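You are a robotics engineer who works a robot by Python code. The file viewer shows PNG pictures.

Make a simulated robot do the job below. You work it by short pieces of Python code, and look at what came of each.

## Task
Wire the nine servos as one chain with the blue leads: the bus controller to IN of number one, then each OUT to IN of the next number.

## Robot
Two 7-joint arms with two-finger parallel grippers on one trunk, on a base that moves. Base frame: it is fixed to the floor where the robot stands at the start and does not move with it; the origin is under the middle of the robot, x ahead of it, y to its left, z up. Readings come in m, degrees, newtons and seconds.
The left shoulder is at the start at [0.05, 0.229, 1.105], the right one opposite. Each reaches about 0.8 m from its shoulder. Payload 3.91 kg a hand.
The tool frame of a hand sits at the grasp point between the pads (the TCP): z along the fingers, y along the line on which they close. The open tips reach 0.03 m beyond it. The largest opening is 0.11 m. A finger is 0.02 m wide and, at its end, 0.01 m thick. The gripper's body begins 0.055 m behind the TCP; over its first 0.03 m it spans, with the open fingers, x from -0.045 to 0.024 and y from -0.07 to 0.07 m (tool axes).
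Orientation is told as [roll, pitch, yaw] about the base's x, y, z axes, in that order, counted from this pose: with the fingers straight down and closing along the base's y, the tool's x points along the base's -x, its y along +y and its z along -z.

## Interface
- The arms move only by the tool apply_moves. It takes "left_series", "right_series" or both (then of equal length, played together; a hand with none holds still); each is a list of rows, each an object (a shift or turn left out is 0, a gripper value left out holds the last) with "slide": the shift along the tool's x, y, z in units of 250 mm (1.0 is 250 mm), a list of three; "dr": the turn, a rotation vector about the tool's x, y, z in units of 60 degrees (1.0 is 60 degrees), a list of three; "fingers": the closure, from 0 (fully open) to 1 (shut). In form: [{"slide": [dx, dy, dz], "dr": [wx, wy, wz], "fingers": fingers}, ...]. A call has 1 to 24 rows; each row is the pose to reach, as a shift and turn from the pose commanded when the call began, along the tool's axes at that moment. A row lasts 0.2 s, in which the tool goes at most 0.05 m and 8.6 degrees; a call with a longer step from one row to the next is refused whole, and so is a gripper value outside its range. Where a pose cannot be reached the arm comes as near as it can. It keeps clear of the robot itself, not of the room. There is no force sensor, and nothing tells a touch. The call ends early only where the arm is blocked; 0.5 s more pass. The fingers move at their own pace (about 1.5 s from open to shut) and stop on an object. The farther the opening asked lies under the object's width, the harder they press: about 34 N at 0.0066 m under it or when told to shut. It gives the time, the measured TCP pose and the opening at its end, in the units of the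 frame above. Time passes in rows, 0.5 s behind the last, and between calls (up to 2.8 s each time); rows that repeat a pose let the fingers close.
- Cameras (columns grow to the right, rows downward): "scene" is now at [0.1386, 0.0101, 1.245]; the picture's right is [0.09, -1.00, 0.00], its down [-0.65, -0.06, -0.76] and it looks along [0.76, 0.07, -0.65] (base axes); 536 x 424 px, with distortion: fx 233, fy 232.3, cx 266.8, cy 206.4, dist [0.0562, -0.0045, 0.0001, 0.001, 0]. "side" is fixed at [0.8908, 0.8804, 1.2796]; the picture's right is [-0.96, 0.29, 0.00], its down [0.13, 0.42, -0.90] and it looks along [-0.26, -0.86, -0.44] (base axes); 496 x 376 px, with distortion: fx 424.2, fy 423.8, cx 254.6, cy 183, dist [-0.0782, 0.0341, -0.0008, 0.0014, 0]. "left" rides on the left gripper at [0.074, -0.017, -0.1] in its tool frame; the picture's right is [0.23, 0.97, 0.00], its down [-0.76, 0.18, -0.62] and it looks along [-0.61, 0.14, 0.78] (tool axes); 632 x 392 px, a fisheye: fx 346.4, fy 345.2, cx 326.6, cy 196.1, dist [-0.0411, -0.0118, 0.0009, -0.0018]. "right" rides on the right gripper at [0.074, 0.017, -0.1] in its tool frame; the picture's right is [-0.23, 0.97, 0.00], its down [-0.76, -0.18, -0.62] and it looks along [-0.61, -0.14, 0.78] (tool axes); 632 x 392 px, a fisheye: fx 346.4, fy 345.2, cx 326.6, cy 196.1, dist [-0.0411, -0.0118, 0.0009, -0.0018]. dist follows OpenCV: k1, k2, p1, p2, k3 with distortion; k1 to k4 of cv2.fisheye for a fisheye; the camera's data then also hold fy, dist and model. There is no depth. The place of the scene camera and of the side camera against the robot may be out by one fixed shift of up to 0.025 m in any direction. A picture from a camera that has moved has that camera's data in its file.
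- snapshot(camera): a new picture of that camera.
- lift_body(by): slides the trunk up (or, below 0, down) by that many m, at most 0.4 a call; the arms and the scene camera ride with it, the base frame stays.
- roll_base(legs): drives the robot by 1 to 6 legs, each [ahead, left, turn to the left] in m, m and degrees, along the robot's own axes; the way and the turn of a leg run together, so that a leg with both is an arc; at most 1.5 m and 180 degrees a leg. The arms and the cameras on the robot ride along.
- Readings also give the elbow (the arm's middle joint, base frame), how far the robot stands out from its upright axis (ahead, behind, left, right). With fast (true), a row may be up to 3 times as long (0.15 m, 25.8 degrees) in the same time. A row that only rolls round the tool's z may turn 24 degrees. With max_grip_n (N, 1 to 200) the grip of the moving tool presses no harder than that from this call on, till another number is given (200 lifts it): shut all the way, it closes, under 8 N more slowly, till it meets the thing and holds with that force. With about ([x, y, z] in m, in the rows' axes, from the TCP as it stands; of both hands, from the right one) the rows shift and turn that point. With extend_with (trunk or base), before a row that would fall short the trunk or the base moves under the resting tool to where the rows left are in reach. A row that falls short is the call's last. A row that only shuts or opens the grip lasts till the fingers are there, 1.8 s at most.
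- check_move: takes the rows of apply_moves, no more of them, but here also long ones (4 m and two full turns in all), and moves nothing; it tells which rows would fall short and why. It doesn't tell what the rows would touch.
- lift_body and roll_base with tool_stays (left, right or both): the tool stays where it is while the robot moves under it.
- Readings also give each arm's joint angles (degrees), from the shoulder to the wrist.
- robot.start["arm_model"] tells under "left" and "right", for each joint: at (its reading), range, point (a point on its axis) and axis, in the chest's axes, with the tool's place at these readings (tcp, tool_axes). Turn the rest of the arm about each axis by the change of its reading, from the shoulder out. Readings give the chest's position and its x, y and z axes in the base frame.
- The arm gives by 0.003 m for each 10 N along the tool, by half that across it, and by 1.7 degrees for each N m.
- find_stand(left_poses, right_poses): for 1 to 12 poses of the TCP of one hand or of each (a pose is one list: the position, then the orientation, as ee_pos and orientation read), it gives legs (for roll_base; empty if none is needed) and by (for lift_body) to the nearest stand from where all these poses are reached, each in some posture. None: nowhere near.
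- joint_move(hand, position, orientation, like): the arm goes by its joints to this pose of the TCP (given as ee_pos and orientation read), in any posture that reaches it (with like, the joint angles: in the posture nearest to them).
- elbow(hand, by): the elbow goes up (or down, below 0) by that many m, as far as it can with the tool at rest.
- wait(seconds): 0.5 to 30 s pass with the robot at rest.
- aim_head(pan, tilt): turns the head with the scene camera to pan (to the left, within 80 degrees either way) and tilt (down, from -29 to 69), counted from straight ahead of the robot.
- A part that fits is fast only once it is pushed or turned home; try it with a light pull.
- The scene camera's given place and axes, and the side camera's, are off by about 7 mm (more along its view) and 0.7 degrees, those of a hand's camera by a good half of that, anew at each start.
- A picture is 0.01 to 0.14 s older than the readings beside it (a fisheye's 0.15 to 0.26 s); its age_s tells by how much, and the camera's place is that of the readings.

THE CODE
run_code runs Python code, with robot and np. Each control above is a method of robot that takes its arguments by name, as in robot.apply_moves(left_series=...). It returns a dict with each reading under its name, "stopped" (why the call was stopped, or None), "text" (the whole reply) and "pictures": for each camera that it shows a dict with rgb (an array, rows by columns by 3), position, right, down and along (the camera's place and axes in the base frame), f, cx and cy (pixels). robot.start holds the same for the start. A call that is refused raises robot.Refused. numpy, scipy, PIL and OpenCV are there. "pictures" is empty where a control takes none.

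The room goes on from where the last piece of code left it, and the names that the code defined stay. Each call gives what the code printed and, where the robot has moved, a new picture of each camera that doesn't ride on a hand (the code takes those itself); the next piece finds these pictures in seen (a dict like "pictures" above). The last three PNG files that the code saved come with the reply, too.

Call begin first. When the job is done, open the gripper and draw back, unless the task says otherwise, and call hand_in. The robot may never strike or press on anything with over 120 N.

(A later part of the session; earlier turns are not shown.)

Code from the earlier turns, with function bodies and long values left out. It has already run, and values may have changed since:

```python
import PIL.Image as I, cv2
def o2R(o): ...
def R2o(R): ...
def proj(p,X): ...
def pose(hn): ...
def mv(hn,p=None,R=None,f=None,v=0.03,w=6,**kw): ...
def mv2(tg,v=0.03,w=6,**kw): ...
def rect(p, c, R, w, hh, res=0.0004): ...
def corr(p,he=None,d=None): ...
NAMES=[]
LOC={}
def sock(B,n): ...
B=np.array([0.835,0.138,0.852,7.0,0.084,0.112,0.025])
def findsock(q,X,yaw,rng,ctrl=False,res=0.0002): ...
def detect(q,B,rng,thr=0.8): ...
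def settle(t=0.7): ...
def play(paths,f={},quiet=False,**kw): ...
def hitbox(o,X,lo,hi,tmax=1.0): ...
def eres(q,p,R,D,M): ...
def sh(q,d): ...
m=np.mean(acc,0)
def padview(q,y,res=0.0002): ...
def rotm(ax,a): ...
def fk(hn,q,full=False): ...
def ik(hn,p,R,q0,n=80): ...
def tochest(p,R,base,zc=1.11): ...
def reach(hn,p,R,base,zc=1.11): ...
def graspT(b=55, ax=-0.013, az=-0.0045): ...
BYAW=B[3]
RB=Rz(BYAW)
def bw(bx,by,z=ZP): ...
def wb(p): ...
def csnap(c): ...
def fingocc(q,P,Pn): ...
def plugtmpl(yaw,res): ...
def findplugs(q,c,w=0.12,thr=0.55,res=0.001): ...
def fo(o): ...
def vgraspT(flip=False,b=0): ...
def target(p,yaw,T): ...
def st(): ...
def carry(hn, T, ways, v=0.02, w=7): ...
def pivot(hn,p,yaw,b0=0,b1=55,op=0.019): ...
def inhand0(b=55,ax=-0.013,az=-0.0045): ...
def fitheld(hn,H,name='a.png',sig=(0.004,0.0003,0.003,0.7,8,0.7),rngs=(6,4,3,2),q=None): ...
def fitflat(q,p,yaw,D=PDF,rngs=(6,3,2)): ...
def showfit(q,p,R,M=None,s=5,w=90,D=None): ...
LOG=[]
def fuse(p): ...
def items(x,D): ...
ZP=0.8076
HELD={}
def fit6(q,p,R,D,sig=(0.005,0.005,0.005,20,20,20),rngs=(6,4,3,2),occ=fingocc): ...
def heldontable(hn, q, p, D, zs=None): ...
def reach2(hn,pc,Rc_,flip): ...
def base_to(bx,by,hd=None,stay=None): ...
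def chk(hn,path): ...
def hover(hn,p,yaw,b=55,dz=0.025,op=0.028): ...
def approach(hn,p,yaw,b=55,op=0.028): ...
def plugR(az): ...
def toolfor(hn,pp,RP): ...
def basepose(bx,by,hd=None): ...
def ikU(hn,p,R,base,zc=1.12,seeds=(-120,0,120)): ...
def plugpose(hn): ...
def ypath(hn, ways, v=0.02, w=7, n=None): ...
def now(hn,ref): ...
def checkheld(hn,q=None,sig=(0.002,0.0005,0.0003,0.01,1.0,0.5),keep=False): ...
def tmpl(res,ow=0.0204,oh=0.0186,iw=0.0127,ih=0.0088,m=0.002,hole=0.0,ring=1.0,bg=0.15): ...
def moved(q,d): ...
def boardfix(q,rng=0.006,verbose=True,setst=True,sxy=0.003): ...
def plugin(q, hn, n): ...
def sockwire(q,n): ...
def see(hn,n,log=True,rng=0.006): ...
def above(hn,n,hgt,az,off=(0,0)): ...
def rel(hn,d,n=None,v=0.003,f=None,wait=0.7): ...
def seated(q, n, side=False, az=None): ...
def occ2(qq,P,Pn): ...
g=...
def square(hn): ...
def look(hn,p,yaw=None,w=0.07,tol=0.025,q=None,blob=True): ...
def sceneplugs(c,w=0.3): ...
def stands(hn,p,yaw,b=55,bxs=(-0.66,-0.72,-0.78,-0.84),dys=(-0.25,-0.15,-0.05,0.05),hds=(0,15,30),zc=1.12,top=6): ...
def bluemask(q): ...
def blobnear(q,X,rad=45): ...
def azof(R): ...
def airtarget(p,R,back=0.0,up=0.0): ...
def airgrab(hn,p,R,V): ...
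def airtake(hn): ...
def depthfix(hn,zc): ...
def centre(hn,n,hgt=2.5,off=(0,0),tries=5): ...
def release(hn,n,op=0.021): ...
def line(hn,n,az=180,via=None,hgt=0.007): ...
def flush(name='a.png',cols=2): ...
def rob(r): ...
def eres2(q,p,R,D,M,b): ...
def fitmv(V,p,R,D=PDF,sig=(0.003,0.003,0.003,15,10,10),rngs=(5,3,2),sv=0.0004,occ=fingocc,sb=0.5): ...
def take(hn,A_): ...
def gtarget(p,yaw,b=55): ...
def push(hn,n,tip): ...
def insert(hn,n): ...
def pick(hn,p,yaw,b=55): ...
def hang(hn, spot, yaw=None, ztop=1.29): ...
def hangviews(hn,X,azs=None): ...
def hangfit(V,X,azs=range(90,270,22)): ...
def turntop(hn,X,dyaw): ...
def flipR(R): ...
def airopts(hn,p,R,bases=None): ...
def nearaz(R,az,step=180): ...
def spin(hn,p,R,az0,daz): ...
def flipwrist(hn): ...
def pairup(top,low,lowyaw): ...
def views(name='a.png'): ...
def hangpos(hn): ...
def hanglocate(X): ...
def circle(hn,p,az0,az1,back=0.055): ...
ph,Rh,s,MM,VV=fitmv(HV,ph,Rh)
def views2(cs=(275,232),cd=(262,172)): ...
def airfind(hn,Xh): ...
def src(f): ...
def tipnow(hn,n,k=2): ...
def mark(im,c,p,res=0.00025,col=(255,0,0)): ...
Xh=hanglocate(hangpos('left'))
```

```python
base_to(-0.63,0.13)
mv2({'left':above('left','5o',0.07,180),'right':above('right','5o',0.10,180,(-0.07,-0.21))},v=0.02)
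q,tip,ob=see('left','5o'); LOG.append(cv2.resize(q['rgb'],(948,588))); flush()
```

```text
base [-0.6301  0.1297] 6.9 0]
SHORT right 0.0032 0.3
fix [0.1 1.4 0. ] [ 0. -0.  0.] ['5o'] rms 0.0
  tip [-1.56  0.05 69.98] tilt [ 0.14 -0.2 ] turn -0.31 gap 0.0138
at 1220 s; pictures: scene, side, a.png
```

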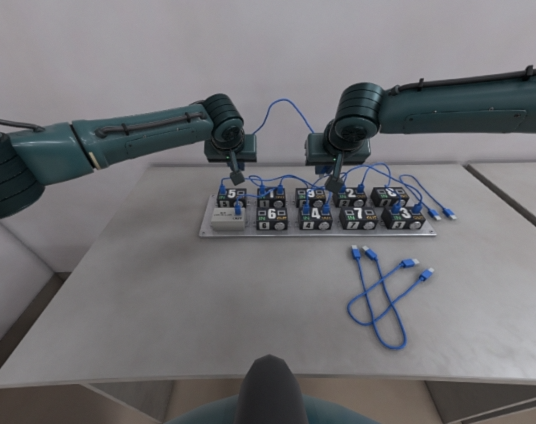

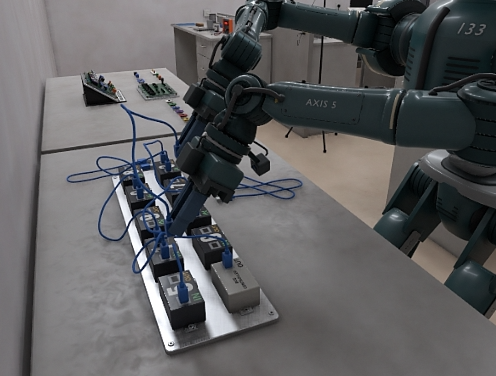

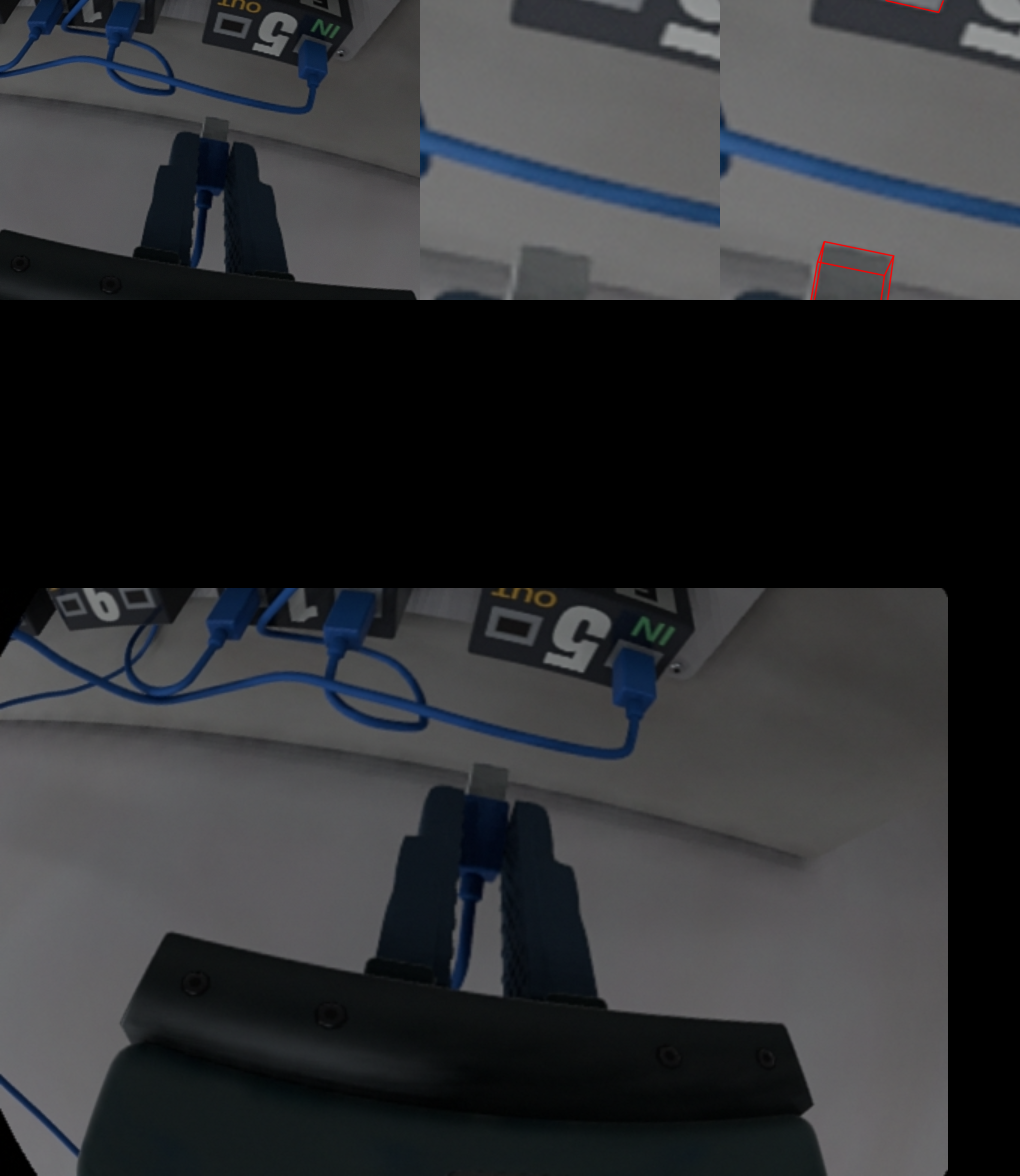

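```python
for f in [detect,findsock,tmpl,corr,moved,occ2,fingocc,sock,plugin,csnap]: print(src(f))
mv2({'left':above('left','5o',0.07,180,(-0.032,0)),'right':above('right','5o',0.085,180,(-0.07,-0.21))},v=0.012)
mv('left',*above('left','5o',0.015,180,(-0.030,0)),v=0.01)
mv('left',*above('left','5o',0.015,180),v=0.007)
q,tip,ob=see('left','5o'); 
LOG.append(rect(q,sock(B,'5o')+RB@[0,0.02,0],RB,0.12,0.06,0.0002)); flush()
```

```text
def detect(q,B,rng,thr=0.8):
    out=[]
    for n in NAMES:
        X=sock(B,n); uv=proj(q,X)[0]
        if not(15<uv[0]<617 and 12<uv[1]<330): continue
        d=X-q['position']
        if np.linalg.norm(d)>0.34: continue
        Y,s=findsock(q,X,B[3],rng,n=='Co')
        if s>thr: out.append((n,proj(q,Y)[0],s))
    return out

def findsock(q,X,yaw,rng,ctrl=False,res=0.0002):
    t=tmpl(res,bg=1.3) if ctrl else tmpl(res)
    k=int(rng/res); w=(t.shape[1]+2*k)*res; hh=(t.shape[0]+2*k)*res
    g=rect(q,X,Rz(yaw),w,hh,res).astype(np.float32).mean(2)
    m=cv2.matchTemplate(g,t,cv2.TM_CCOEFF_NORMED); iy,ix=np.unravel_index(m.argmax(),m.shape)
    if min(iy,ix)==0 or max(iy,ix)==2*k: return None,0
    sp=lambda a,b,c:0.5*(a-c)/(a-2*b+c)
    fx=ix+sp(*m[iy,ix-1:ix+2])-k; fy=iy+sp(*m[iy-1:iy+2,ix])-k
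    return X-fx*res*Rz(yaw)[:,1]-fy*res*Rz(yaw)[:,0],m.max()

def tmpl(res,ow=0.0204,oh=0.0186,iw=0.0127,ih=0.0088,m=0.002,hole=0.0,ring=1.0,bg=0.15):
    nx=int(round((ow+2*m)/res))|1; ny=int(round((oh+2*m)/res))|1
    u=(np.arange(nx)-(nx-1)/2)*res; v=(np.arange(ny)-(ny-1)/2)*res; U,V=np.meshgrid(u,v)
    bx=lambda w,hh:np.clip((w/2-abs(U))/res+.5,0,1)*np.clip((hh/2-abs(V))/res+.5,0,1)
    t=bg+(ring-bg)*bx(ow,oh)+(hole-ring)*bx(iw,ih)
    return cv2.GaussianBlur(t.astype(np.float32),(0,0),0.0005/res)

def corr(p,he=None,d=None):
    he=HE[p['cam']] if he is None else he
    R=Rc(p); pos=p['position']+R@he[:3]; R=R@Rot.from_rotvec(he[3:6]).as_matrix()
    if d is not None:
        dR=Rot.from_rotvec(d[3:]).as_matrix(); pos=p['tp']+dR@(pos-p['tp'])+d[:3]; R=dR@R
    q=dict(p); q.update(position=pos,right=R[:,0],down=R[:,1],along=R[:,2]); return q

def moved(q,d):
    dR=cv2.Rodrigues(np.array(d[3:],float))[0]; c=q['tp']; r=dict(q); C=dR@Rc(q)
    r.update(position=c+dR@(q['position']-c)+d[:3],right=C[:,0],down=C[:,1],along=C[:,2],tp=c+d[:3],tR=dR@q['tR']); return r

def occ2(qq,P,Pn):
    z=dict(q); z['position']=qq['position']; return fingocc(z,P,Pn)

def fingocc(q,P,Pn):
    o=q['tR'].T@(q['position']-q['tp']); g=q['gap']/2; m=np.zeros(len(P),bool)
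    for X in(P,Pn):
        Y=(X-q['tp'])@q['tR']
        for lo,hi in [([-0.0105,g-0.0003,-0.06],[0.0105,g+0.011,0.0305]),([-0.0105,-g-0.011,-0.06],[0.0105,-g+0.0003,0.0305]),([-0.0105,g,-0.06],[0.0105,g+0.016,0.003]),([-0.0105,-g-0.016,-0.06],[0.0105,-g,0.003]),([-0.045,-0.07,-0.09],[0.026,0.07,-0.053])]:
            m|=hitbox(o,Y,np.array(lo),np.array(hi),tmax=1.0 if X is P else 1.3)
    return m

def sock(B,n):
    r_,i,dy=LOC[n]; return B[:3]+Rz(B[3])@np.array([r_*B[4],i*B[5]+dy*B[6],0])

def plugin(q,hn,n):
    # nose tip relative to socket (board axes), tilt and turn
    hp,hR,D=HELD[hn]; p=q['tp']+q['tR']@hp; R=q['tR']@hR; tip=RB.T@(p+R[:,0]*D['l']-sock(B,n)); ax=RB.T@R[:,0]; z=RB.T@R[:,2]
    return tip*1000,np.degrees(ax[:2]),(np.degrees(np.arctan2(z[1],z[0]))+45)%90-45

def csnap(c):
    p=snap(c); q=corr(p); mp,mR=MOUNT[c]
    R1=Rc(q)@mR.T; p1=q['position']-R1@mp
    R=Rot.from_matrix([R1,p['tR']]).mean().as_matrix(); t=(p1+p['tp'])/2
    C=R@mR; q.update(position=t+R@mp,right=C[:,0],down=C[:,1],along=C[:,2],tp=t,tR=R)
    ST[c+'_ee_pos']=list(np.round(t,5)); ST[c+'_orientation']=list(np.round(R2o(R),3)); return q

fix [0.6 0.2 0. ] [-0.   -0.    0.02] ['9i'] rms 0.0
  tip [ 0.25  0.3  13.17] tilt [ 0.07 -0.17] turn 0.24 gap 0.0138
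at 1226 s; pictures: scene, side, a.png
```

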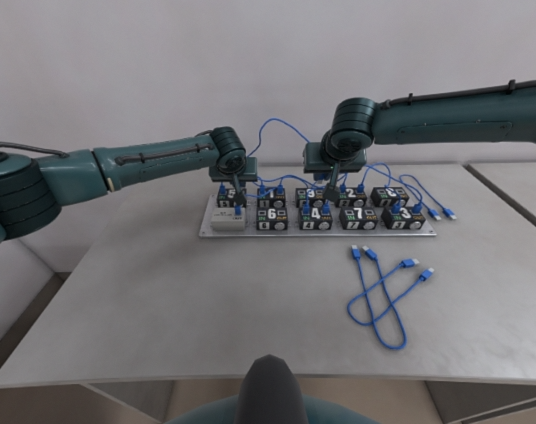

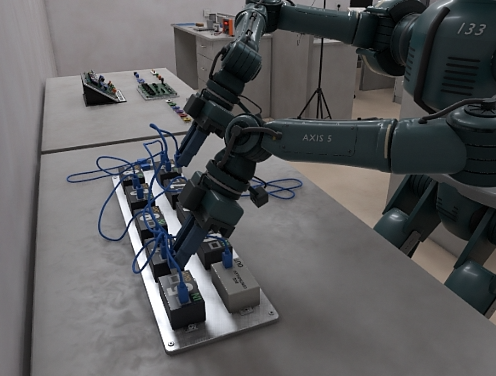

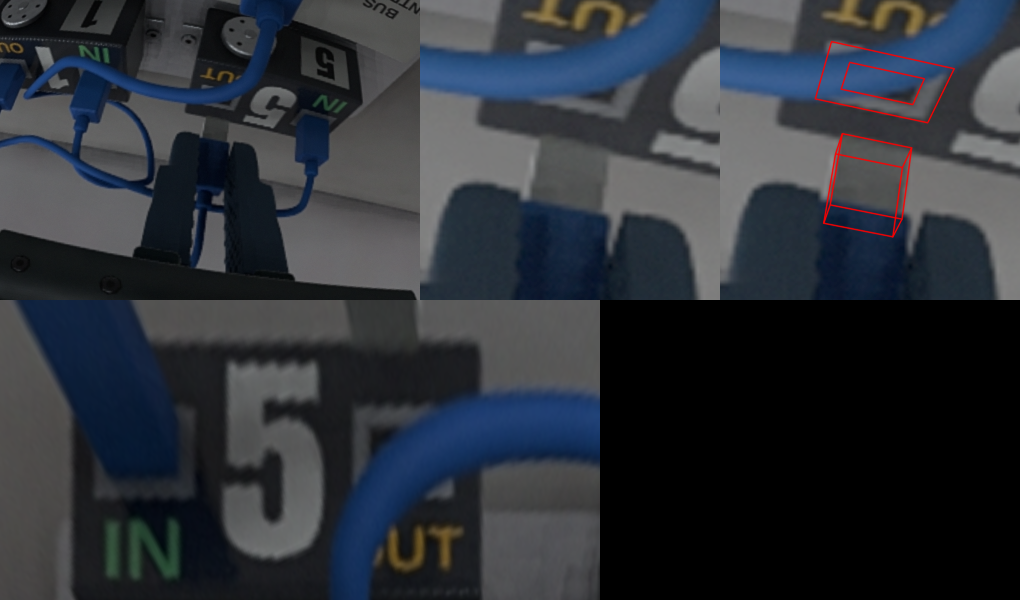

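```python
def rectm(q,X,nx,ny,res=0.0002):
    im=rect(q,X,RB,nx*res,ny*res,res).astype(np.float32)
    u=(np.arange(nx)-(nx-1)/2)*res; v=(np.arange(ny)-(ny-1)/2)*res; U,V=np.meshgrid(u,v); P=(np.array(X)-U[...,None]*RB[:,1]-V[...,None]*RB[:,0]).reshape(-1,3)
    bad=((im[...,2]-im[...,0])/(im[...,2]+im[...,0]+20)>0.16)&(im[...,2]>im[...,1])
    occ=fingocc(q,P,P); hn=q['cam']
    if hn in HELD:
        hp,hR,D=HELD[hn]; p=q['tp']+q['tR']@hp; R=q['tR']@hR; o=R.T@(q['position']-p); Y=(P-p)@R
        occ|=hitbox(o,Y,np.array([-D['L'],-D['W']/2,-D['H']/2]),np.array([0,D['W']/2,D['H']/2]),tmax=1.0)
        occ|=hitbox(o,Y,np.array([0,-D['w']/2,-D['hh']/2]),np.array([D['l'],D['w']/2,D['hh']/2]),tmax=1.0)
    uv=proj(q,P); occ|=(uv[:,0]<3)|(uv[:,0]>628)|(uv[:,1]<2)|(uv[:,1]>389)
    bad=cv2.dilate((bad|occ.reshape(ny,nx)).astype(np.uint8),np.ones((11,9),np.uint8))
    return im.mean(2),(1-bad).astype(np.float32)
def findmasked(q,X,t,tm,rng,res=0.0002):
    k=int(rng/res); g,m=rectm(q,X,t.shape[1]+2*k,t.shape[0]+2*k,res); g=(g-g.mean())/50; t=(t-t.mean())/t.std()
    C=lambda a,b:cv2.matchTemplate(a.astype(np.float32),b.astype(np.float32),cv2.TM_CCORR).astype(float)
    N=C(m,tm)+1e-6; sg=C(g*m,tm); st_=C(m,t*tm); 
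    s=(C(g*m,t*tm)-sg*st_/N)/np.sqrt(np.maximum((C(g*g*m,tm)-sg**2/N)*(C(m,t*t*tm)-st_**2/N),1e-6))
    iy,ix=np.unravel_index(s.argmax(),s.shape); fr=N[iy,ix]/tm.sum()
    if min(iy,ix)==0 or max(iy,ix)==2*k or fr<0.3: return None,0,fr
    sp=lambda a,b,c:0.5*(a-c)/(a-2*b+c)
    fx=ix+sp(*s[iy,ix-1:ix+2])-k; fy=iy+sp(*s[iy-1:iy+2,ix])-k
    return X-fx*res*RB[:,1]-fy*res*RB[:,0],s.max(),fr
TS=tmpl(0.0002)
q=csnap('left'); q,ob=boardfix(q)
Y,s,fr=findmasked(q,sock(B,'5o'),TS,np.ones_like(TS),0.003); print(RB.T@(Y-sock(B,'5o'))*1000,s,fr)
g,m=rectm(q,sock(B,'5o')+RB@[0,0.02,0],600,300); LOG.append(np.dstack([g*2*(0.3+0.7*m)]*3).clip(0,255).astype(np.uint8)); flush(); print(B,LOC['5o'],NAMES)
```

```text
fix [-0.3  0.3 -0. ] [ 0.    0.   -0.01] ['9i'] rms 0.0
Traceback (most recent call last):
  File "code122", line 25, in <module>
    Y,s,fr=findmasked(q,sock(B,'5o'),TS,np.ones_like(TS),0.003); print(RB.T@(Y-sock(B,'5o'))*1000,s,fr)
                                                                             ~^~~~~~~~~~~~~
TypeError: unsupported operand type(s) for -: 'NoneType' and 'float'
at 1226 s; pictures: none, as the robot has not moved
```

```python
print(s,fr)
g,m=rectm(q,sock(B,'5o')+RB@[0,0.02,0],600,300); a=np.dstack([g*2*(0.3+0.7*m)]*3).clip(0,255).astype(np.uint8)
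mv('left',*above('left','5o',0.028,180),v=0.007); q=csnap('left'); q,ob=boardfix(q)
Y,s,fr=findmasked(q,sock(B,'5o'),TS,np.ones_like(TS),0.003); print(None if Y is None else RB.T@(Y-sock(B,'5o'))*1000,s,fr)
g,m=rectm(q,sock(B,'5o')+RB@[0,0.02,0],600,300); LOG.append(np.hstack([a,np.dstack([g*2*(0.3+0.7*m)]*3).clip(0,255).astype(np.uint8),q['rgb'][:300]])); flush(); print(B,LOC['5o'],NAMES)
```

```text
0 0.2849845313331894
fix [-0.9 -0.1 -0. ] [-0.02 -0.   -0.05] ['5o', '9i', '9o'] rms 0.04
[0.0078 0.0007 0.    ] 0.9769128963490024 0.9646737176055832
[0.8379 0.1407 0.8456 6.827  0.088  0.1161 0.026 ] (0.5, 2, -1) ['Co', '6i', '6o', '4i', '4o', '7i', '7o', '3i', '3o', '5i', '5o', '1i', '1o', '9i', '9o', '2i', '2o', '8i', '8o']
at 1228 s; pictures: scene, side, a.png
```

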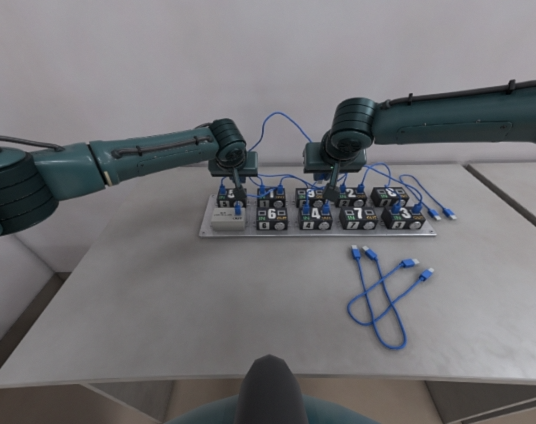

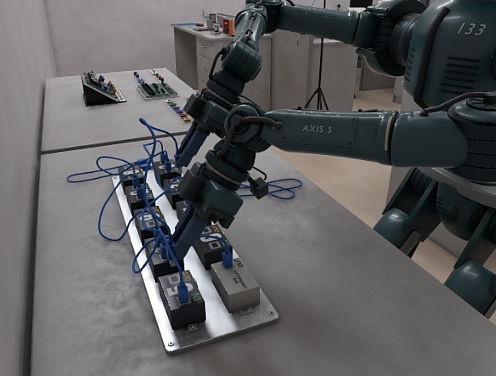

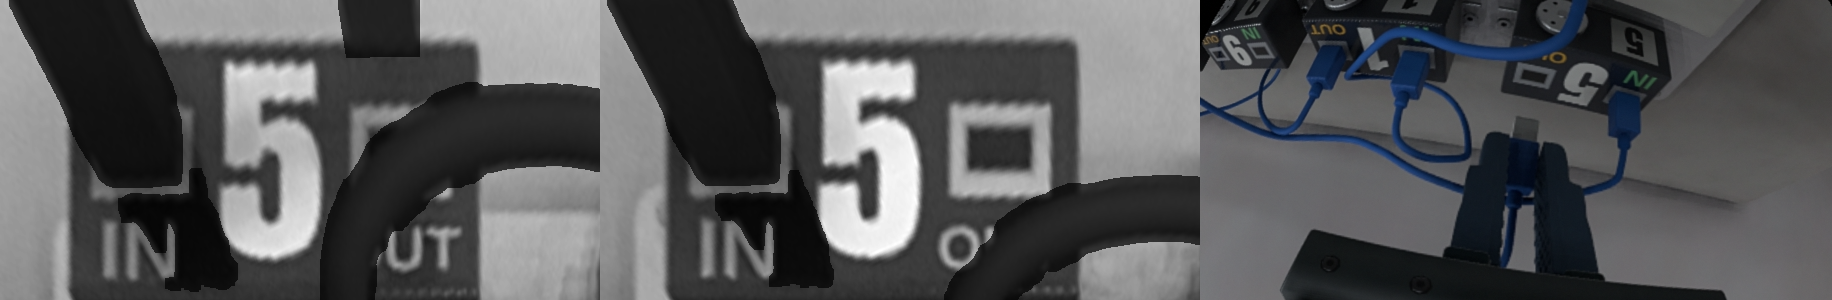

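```python
LM={}
def mklm(q,d):
    r_,i,_=LOC[d+'i']; LOC['L'+d]=(r_,i,0); g,m=rectm(q,sock(B,'L'+d),125,215); LM['L'+d]=(g,m); print('landmark',d,m.mean().round(2))
detect0=detect
def detect(q,B,rng,thr=0.8):
    out=detect0(q,B,rng,thr)
    if 'tp' not in q: return out
    for n,(t,tm) in LM.items():
        X=sock(B,n); uv=proj(q,X)[0]
        if np.linalg.norm(X-q['position'])>0.24 or not(15<uv[0]<617 and 12<uv[1]<330): continue
        Y,s,fr=findmasked(q,X,t,tm,rng)
        if s>0.9 and fr>0.4: out.append((n,proj(q,Y)[0],s))
    return out
mklm(q,'5')
line('left','5o'); flush()
```

```text
landmark 5 0.97
fix [-0.6 -0.4 -0.2] [-0.    0.    0.07] ['9i', 'L5'] rms 0.0
  tip [ 0.75 -0.61  5.5 ] tilt [ 0.05 -0.14] turn 0.3 gap 0.0138
at 1231 s; pictures: scene, side, a.png
```

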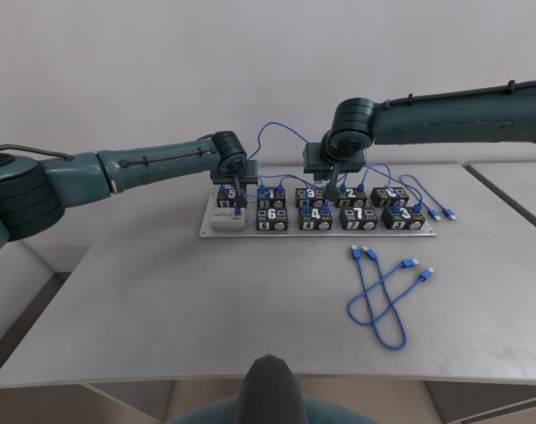

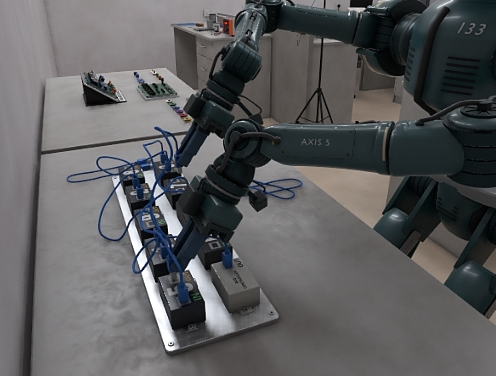

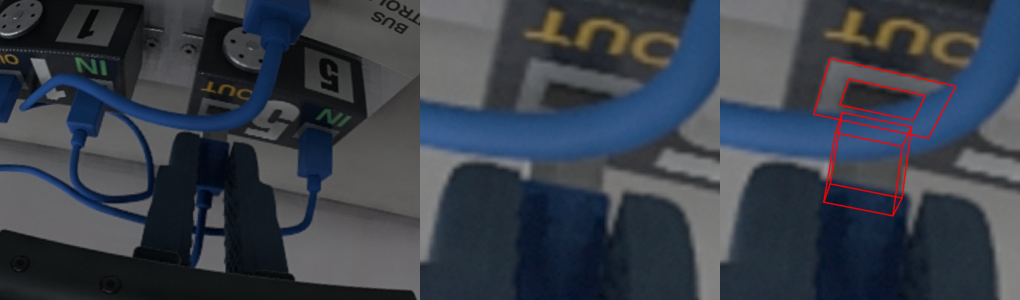

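```python
ok=insert('left','5o'); print(ok)
if ok: release('left','5o')
flush()
```

```text
centred [-0.15 -0.29  2.32] [ 0.  -0.1] 0.3 ['9i', 'L5']
-2.2>(-0.4 0.0 -1.5) -3.4>(-0.3 0.6 -2.9) -4.6>(-0.3 0.6 -3.3) -10.6>(-0.3 0.6 -7.2) -13.6>(-0.2 0.5 -7.8) -16.6>(0.3 -0.2 -11.8) -19.6>(-1.0 1.5 -12.0) -11.2>(0.2 -0.0 -12.8)
HOME -12.02
True
seat 5o [-0.   -0.29  0.58] err 0.27 59
at 1253 s; pictures: scene, side, a.png
```

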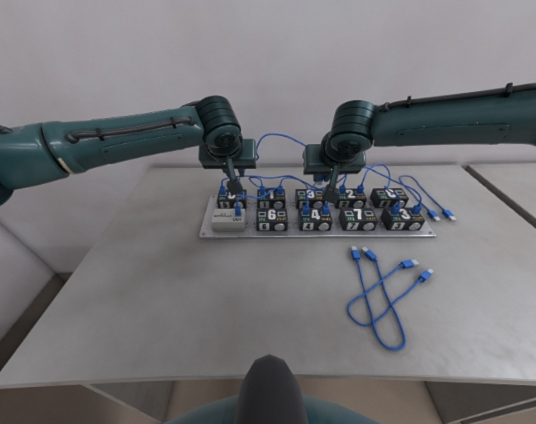

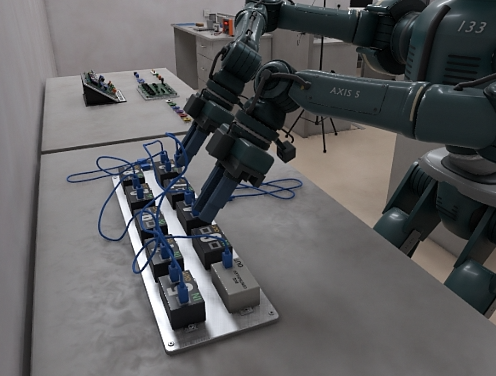

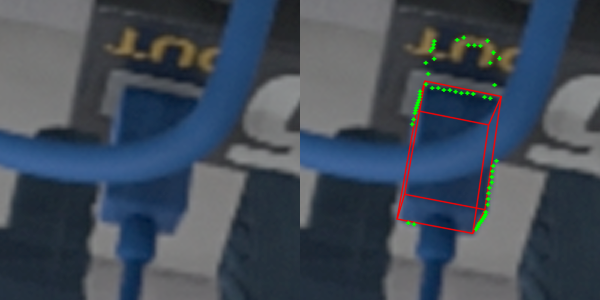

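```python
p,R=pose('left'); mv('left',bw(-0.14,0.38,1.05),R)
mv('right',*above('right','6i',0.06,180,(-0.02,0)),v=0.015)
mv('right',*above('right','6i',0.03,180,(-0.01,0)),v=0.01)
q,tip,ob=see('right','6i'); flush()
```

```text
SHORT left 0.0032 0.2
fix [-0.  -0.4 -0.2] [ 0.04  0.05 -0.04] ['6i', '6o', '7i', '9i', '9o'] rms 0.09
  tip [-10.63   0.65  29.28] tilt [-0.34  0.03] turn 0.31 gap 0.014
at 1261 s; pictures: scene, side, a.png
```

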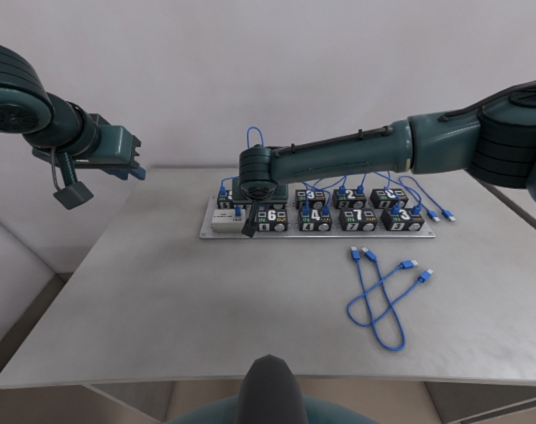

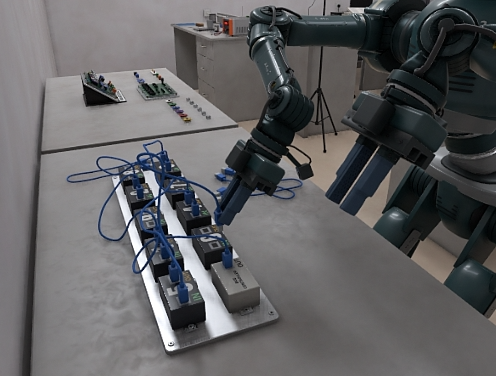

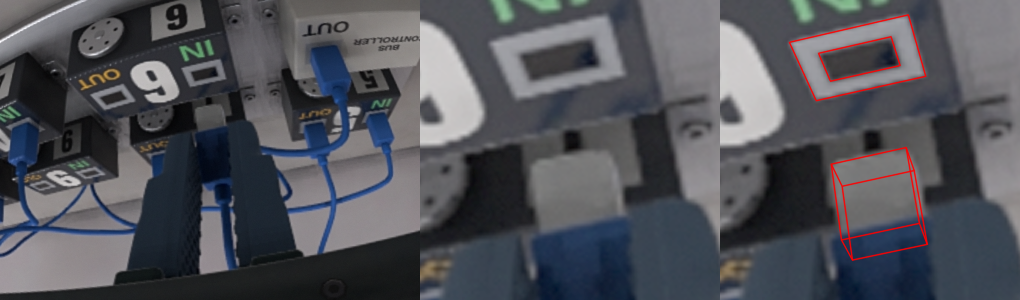

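```python
mklm(q,'6')
line('right','6i'); ok=insert('right','6i'); print(ok)
if ok: release('right','6i')
flush()
```

```text
landmark 6 0.97
fix [-0.2  0.5  0.4] [0.   0.03 0.1 ] ['6o', '7i', '9i', 'L6'] rms 0.05
  tip [0.78 0.63 5.13] tilt [0.07 0.11] turn -0.1 gap 0.014
centred [-0.01 -0.45  2.71] [0.1 0.1] -0.1 ['6o', '7i', '9i', 'L6']
-2.2>(-0.3 -0.3 -1.3) -3.4>(-0.3 -0.2 -1.8) -4.6>(-0.1 -0.3 -2.6) -5.8>(-0.3 -0.2 -3.5) -11.8>(-0.3 -0.2 -7.3) -14.8>(-0.7 -0.0 -7.7) -17.8>(-0.1 -0.3 -12.1) -20.8>(-0.1 -0.2 -12.5) -11.7>(-0.1 -0.3 -12.5)
HOME -12.45
True
seat 6i [-0.33 -0.01  0.94] err 0.34 68
at 1291 s; pictures: scene, side, a.png
```

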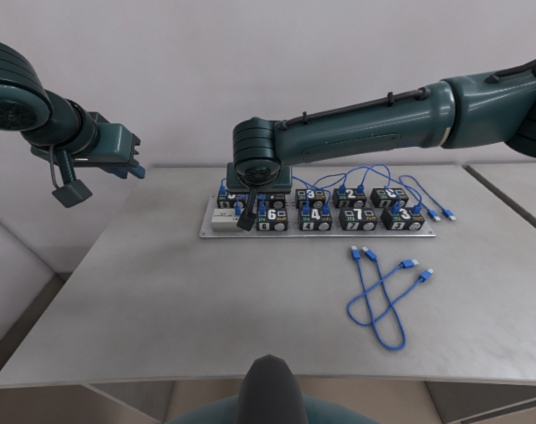

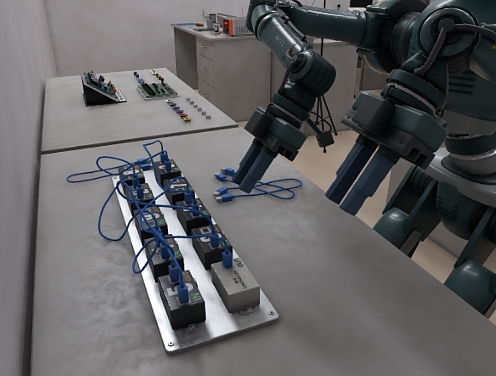

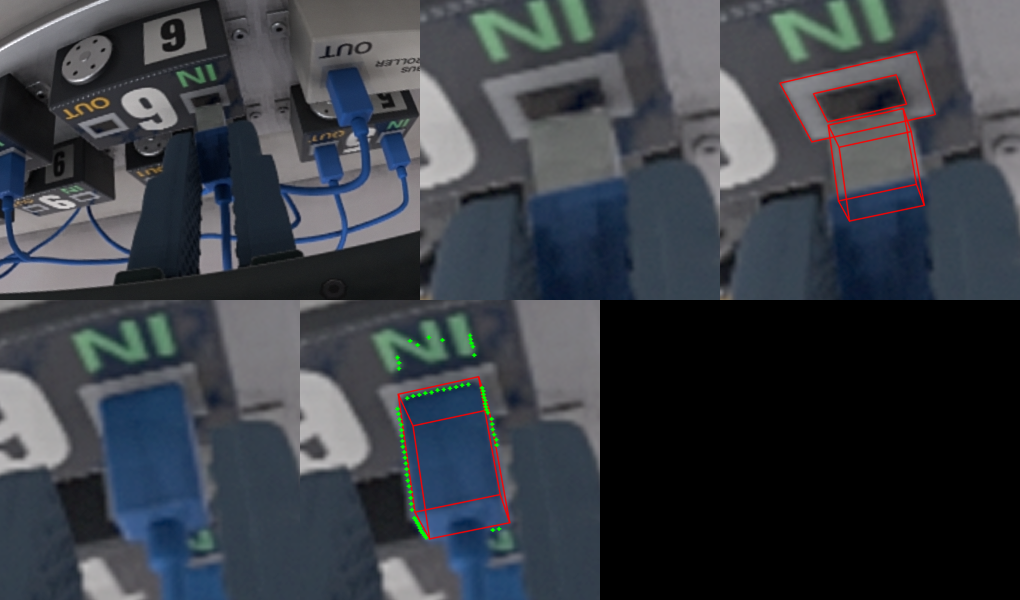

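```python
mv2({'left':(bw(-0.2,0.35,1.06),o2R([0,-20,BYAW])),'right':(bw(-0.2,-0.05,1.06),o2R([0,-20,BYAW]))})
base_to(-0.76,-0.10)
cB=bw(-0.24,-0.13,ZP)
mv('right',cB+RB@[-0.03,0,0.14],o2R([0,-20,BYAW]),f=fo(0.11)); q=csnap('right')
for f in findplugs(q,cB,0.36,0.9): print(f,wb(f[0]))
im=rect(q,cB-[0,0,0.004],RB,0.26,0.28,0.0003)
LOG.append(np.hstack([cv2.resize(q['rgb'],(948,588)),im[:588]]) if 0 else im); LOG.append(q['rgb']); flush(); st()
```

```text
base [-0.7585 -0.099 ] 6.6 0]
(array([ 0.6703, -0.113 ,  0.8076]), -48.0, 1.186957836151123) [-0.1966 -0.232 ]
(array([0.7141, 0.0388, 0.8076]), 6.0, 1.1856577396392822) [-0.135  -0.0865]
(array([0.7161, 0.0083, 0.8076]), 24.0, 1.1214308738708496) [-0.1366 -0.117 ]
(array([ 0.6944, -0.0864,  0.8076]), -60.0, 1.088361382484436) [-0.1695 -0.2085]
(array([ 0.6395, -0.0886,  0.8076]), 150.0, 0.9684247970581055) [-0.2242 -0.2041]
(array([0.676 , 0.0299, 0.8076]), -156.0, 0.9412297606468201) [-0.174  -0.0908]
(array([ 0.6819, -0.0121,  0.8076]), -138.0, 0.9062820672988892) [-0.173  -0.1332]
left [0.4999 0.2237 1.0586] [  0.2 -20.1   6.6] gap 0.0209 q [97.7, 58.3, -81.8, 122.8, 83.3, -91.6, 63.7] elbz 1.1809
right [ 0.5857 -0.0204  0.9491] [  0.  -20.1   6.6] gap 0.1102 q [97.8, 19.4, -103.8, 99.5, 75.1, -74.7, 83.8] elbz 1.1886
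t 1300.1 base [0.0965, -0.0477, 6.6] chest z 1.153
at 1300 s; pictures: scene, side, a.png
```

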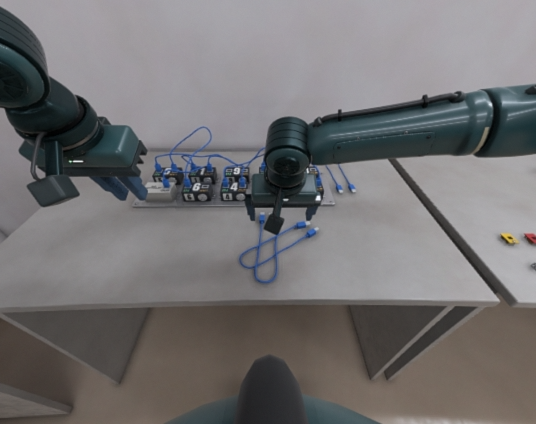

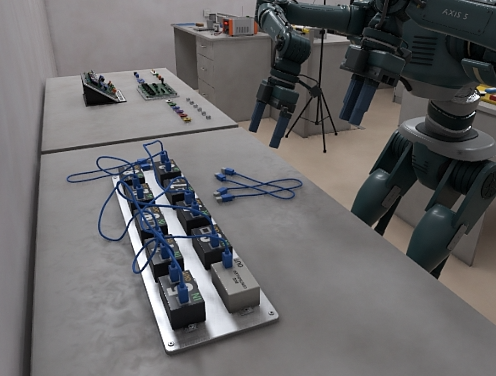

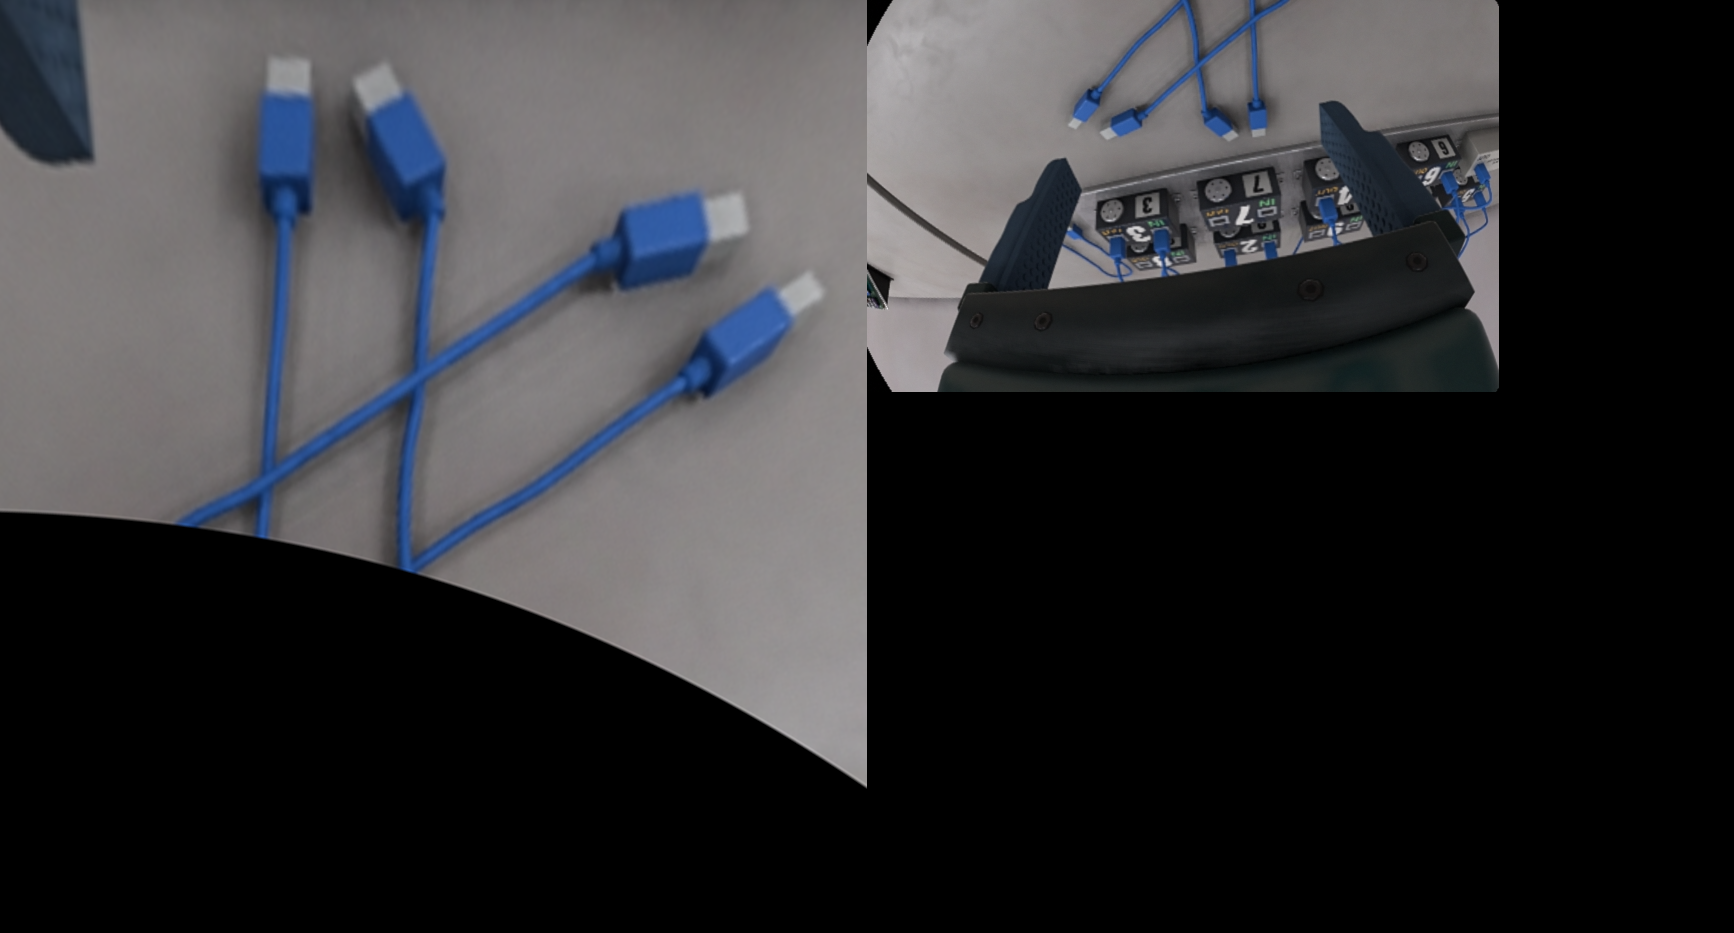

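```python
mv('right',cB+RB@[-0.04,0,0.10],o2R([0,15,BYAW])); q=csnap('right')
im=rect(q,cB-RB@[0.03,0,0.004],RB,0.2,0.2,0.00022)
LOG.append(np.hstack([im[:900],cv2.resize(q['rgb'],(948,588)).repeat(1,0)[:588].copy().__array__() if 0 else np.vstack([cv2.resize(q['rgb'],(948,588)),np.zeros((312,948,3),np.uint8)])])); flush(); st()
```

```text
left [0.4999 0.2236 1.0586] [  0.2 -20.1   6.6] gap 0.0209 q [97.7, 58.3, -81.8, 122.8, 83.3, -91.5, 63.7] elbz 1.1796
right [ 0.5738 -0.0214  0.9083] [ 0.2 14.8  7.1] gap 0.1102 q [87.9, 11.8, -98.7, 70.8, 103.9, -88.4, 57.5] elbz 1.1386
t 1302.5 base [0.0965, -0.0477, 6.6] chest z 1.155
at 1302 s; pictures: scene, side, a.png
```

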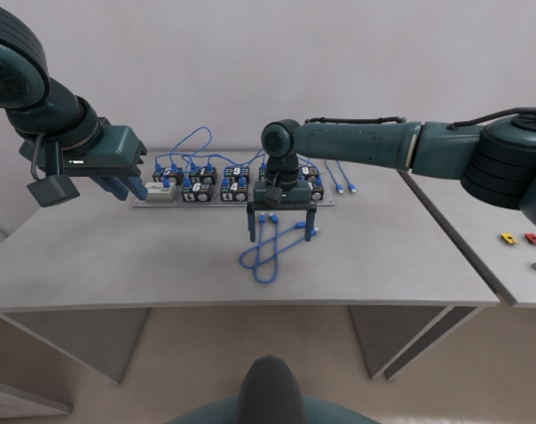

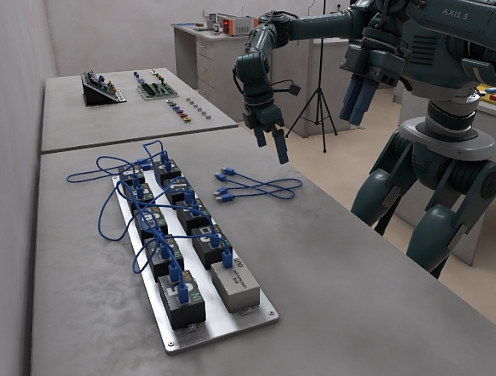

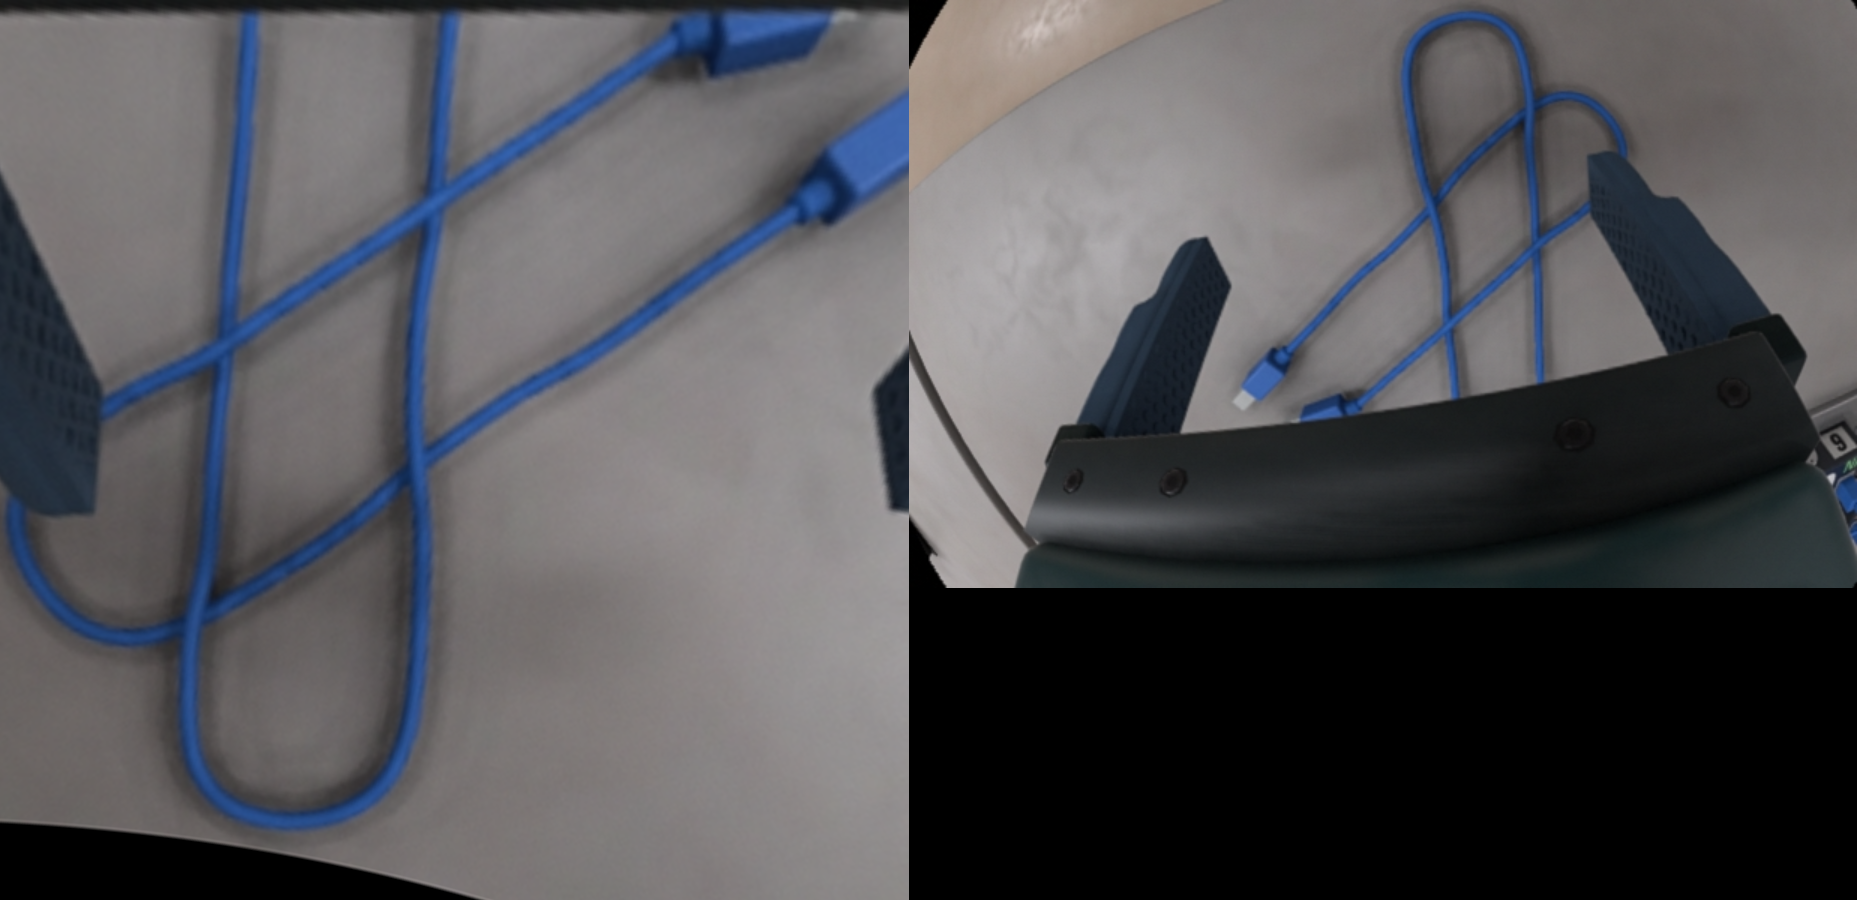

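```python
mv('right',bw(-0.25,-0.42,1.03),o2R([0,-20,BYAW]),f=fo(0.04))
pC=np.array([0.6944,-0.0864,ZP]); tp,tR=gtarget(pC,-66,55); print(R2o(tR))
path=ypath('left',[now('left',0),(pC+[-0.03,0.12,0.2],70,0),(pC+[0,0.01,0.09],112,28)],v=0.02,w=7)
print(chk('left',path[::2][:20]+[path[-1],(tp+[0,0,0.03],tR),(tp,tR)])[:900])
```

```text
[  0.  55. 114.]
every row is in reach
at 1306 s; pictures: scene, side
```

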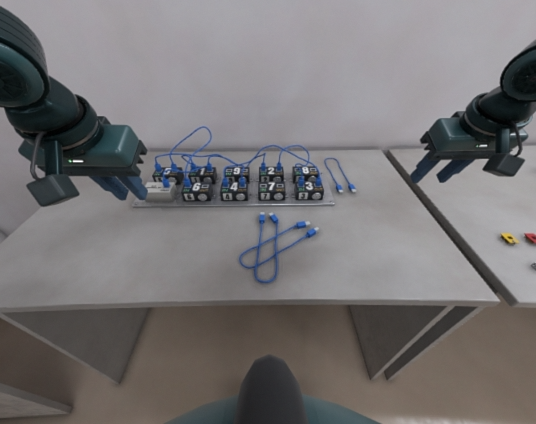

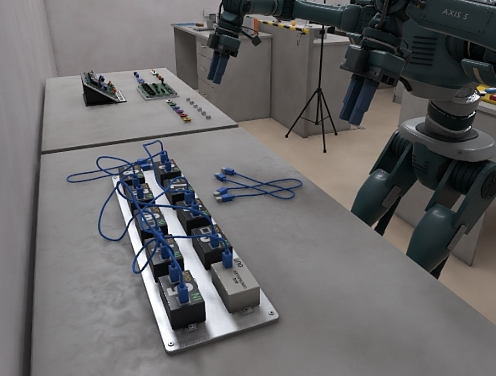

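```python
play({'left':path},{'left':fo(0.028)})
p1,y1,D,e=look('left',pC,-66,tol=0.02); 
hover('left',p1,y1,55); p1,y1,D,e=look('left',p1,y1,tol=0.015); st(); flush()
```

```text
plug [ 0.6905 -0.0856] -70.6 flat err 0.13 sc [91. 62.] moved [-3.9  0.8]
plug [ 0.6903 -0.0841] -70.8 flat err 0.23 sc [77. 33.] moved [-0.2  1.6]
left [ 0.6779 -0.0551  0.8521] [ -0.5  54.7 108.9] gap 0.028 q [58.0, 10.6, -68.1, 59.0, 96.6, -44.0, 126.5] elbz 0.996
right [ 0.6419 -0.305   1.0307] [ -0.1 -19.7   6.8] gap 0.0395 q [105.1, 62.7, -99.2, 102.8, 84.9, -77.6, 40.8] elbz 1.1921
t 1313.7 base [0.0965, -0.0477, 6.6] chest z 1.1526
at 1314 s; pictures: scene, side, a.png
```

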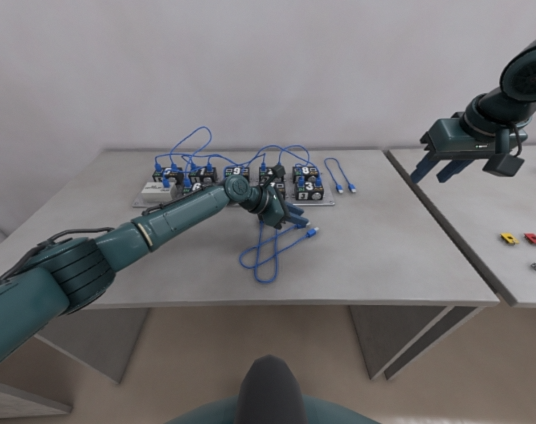

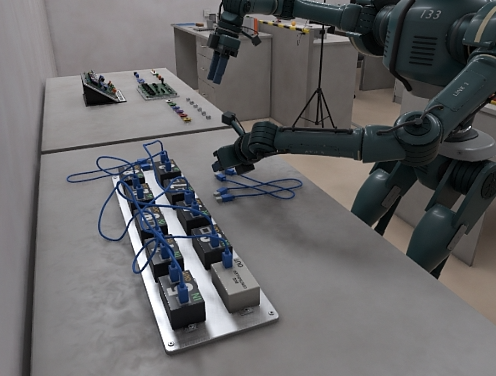

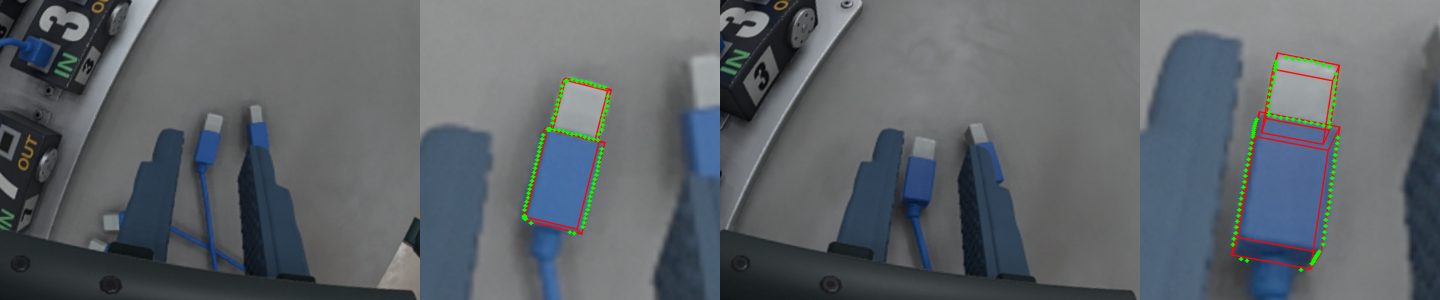

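```python
A_=approach('left',p1,y1,55); LOG[:]=LOG[-1:]; take('left',A_); st(); flush()
```

```text
plug [ 0.6906 -0.085 ] -70.5 flat err 0.19 sc [82. 33.] moved [ 0.3 -1. ]
plug [ 0.6908 -0.0849] -70.7 flat err 0.24 sc [75. 30.] moved [0.2 0.2]
  off [-0.8002 -0.0926 -1.3466] 0.3
held left [ 0.5289  0.3196 38.4954] a 35.18 dy 0.38 err 0.24 37 gap 0.014
left [ 0.6811 -0.0546  0.8294] [ -0.4  54.8 109. ] gap 0.014 q [56.0, 8.5, -66.7, 54.1, 97.8, -43.9, 121.1] elbz 0.9859
right [ 0.6419 -0.305   1.0308] [ -0.1 -19.7   6.8] gap 0.0395 q [105.1, 62.7, -99.2, 102.8, 84.9, -77.6, 40.8] elbz 1.1921
t 1318.3 base [0.0965, -0.0477, 6.6] chest z 1.1526
at 1318 s; pictures: scene, side, a.png
```

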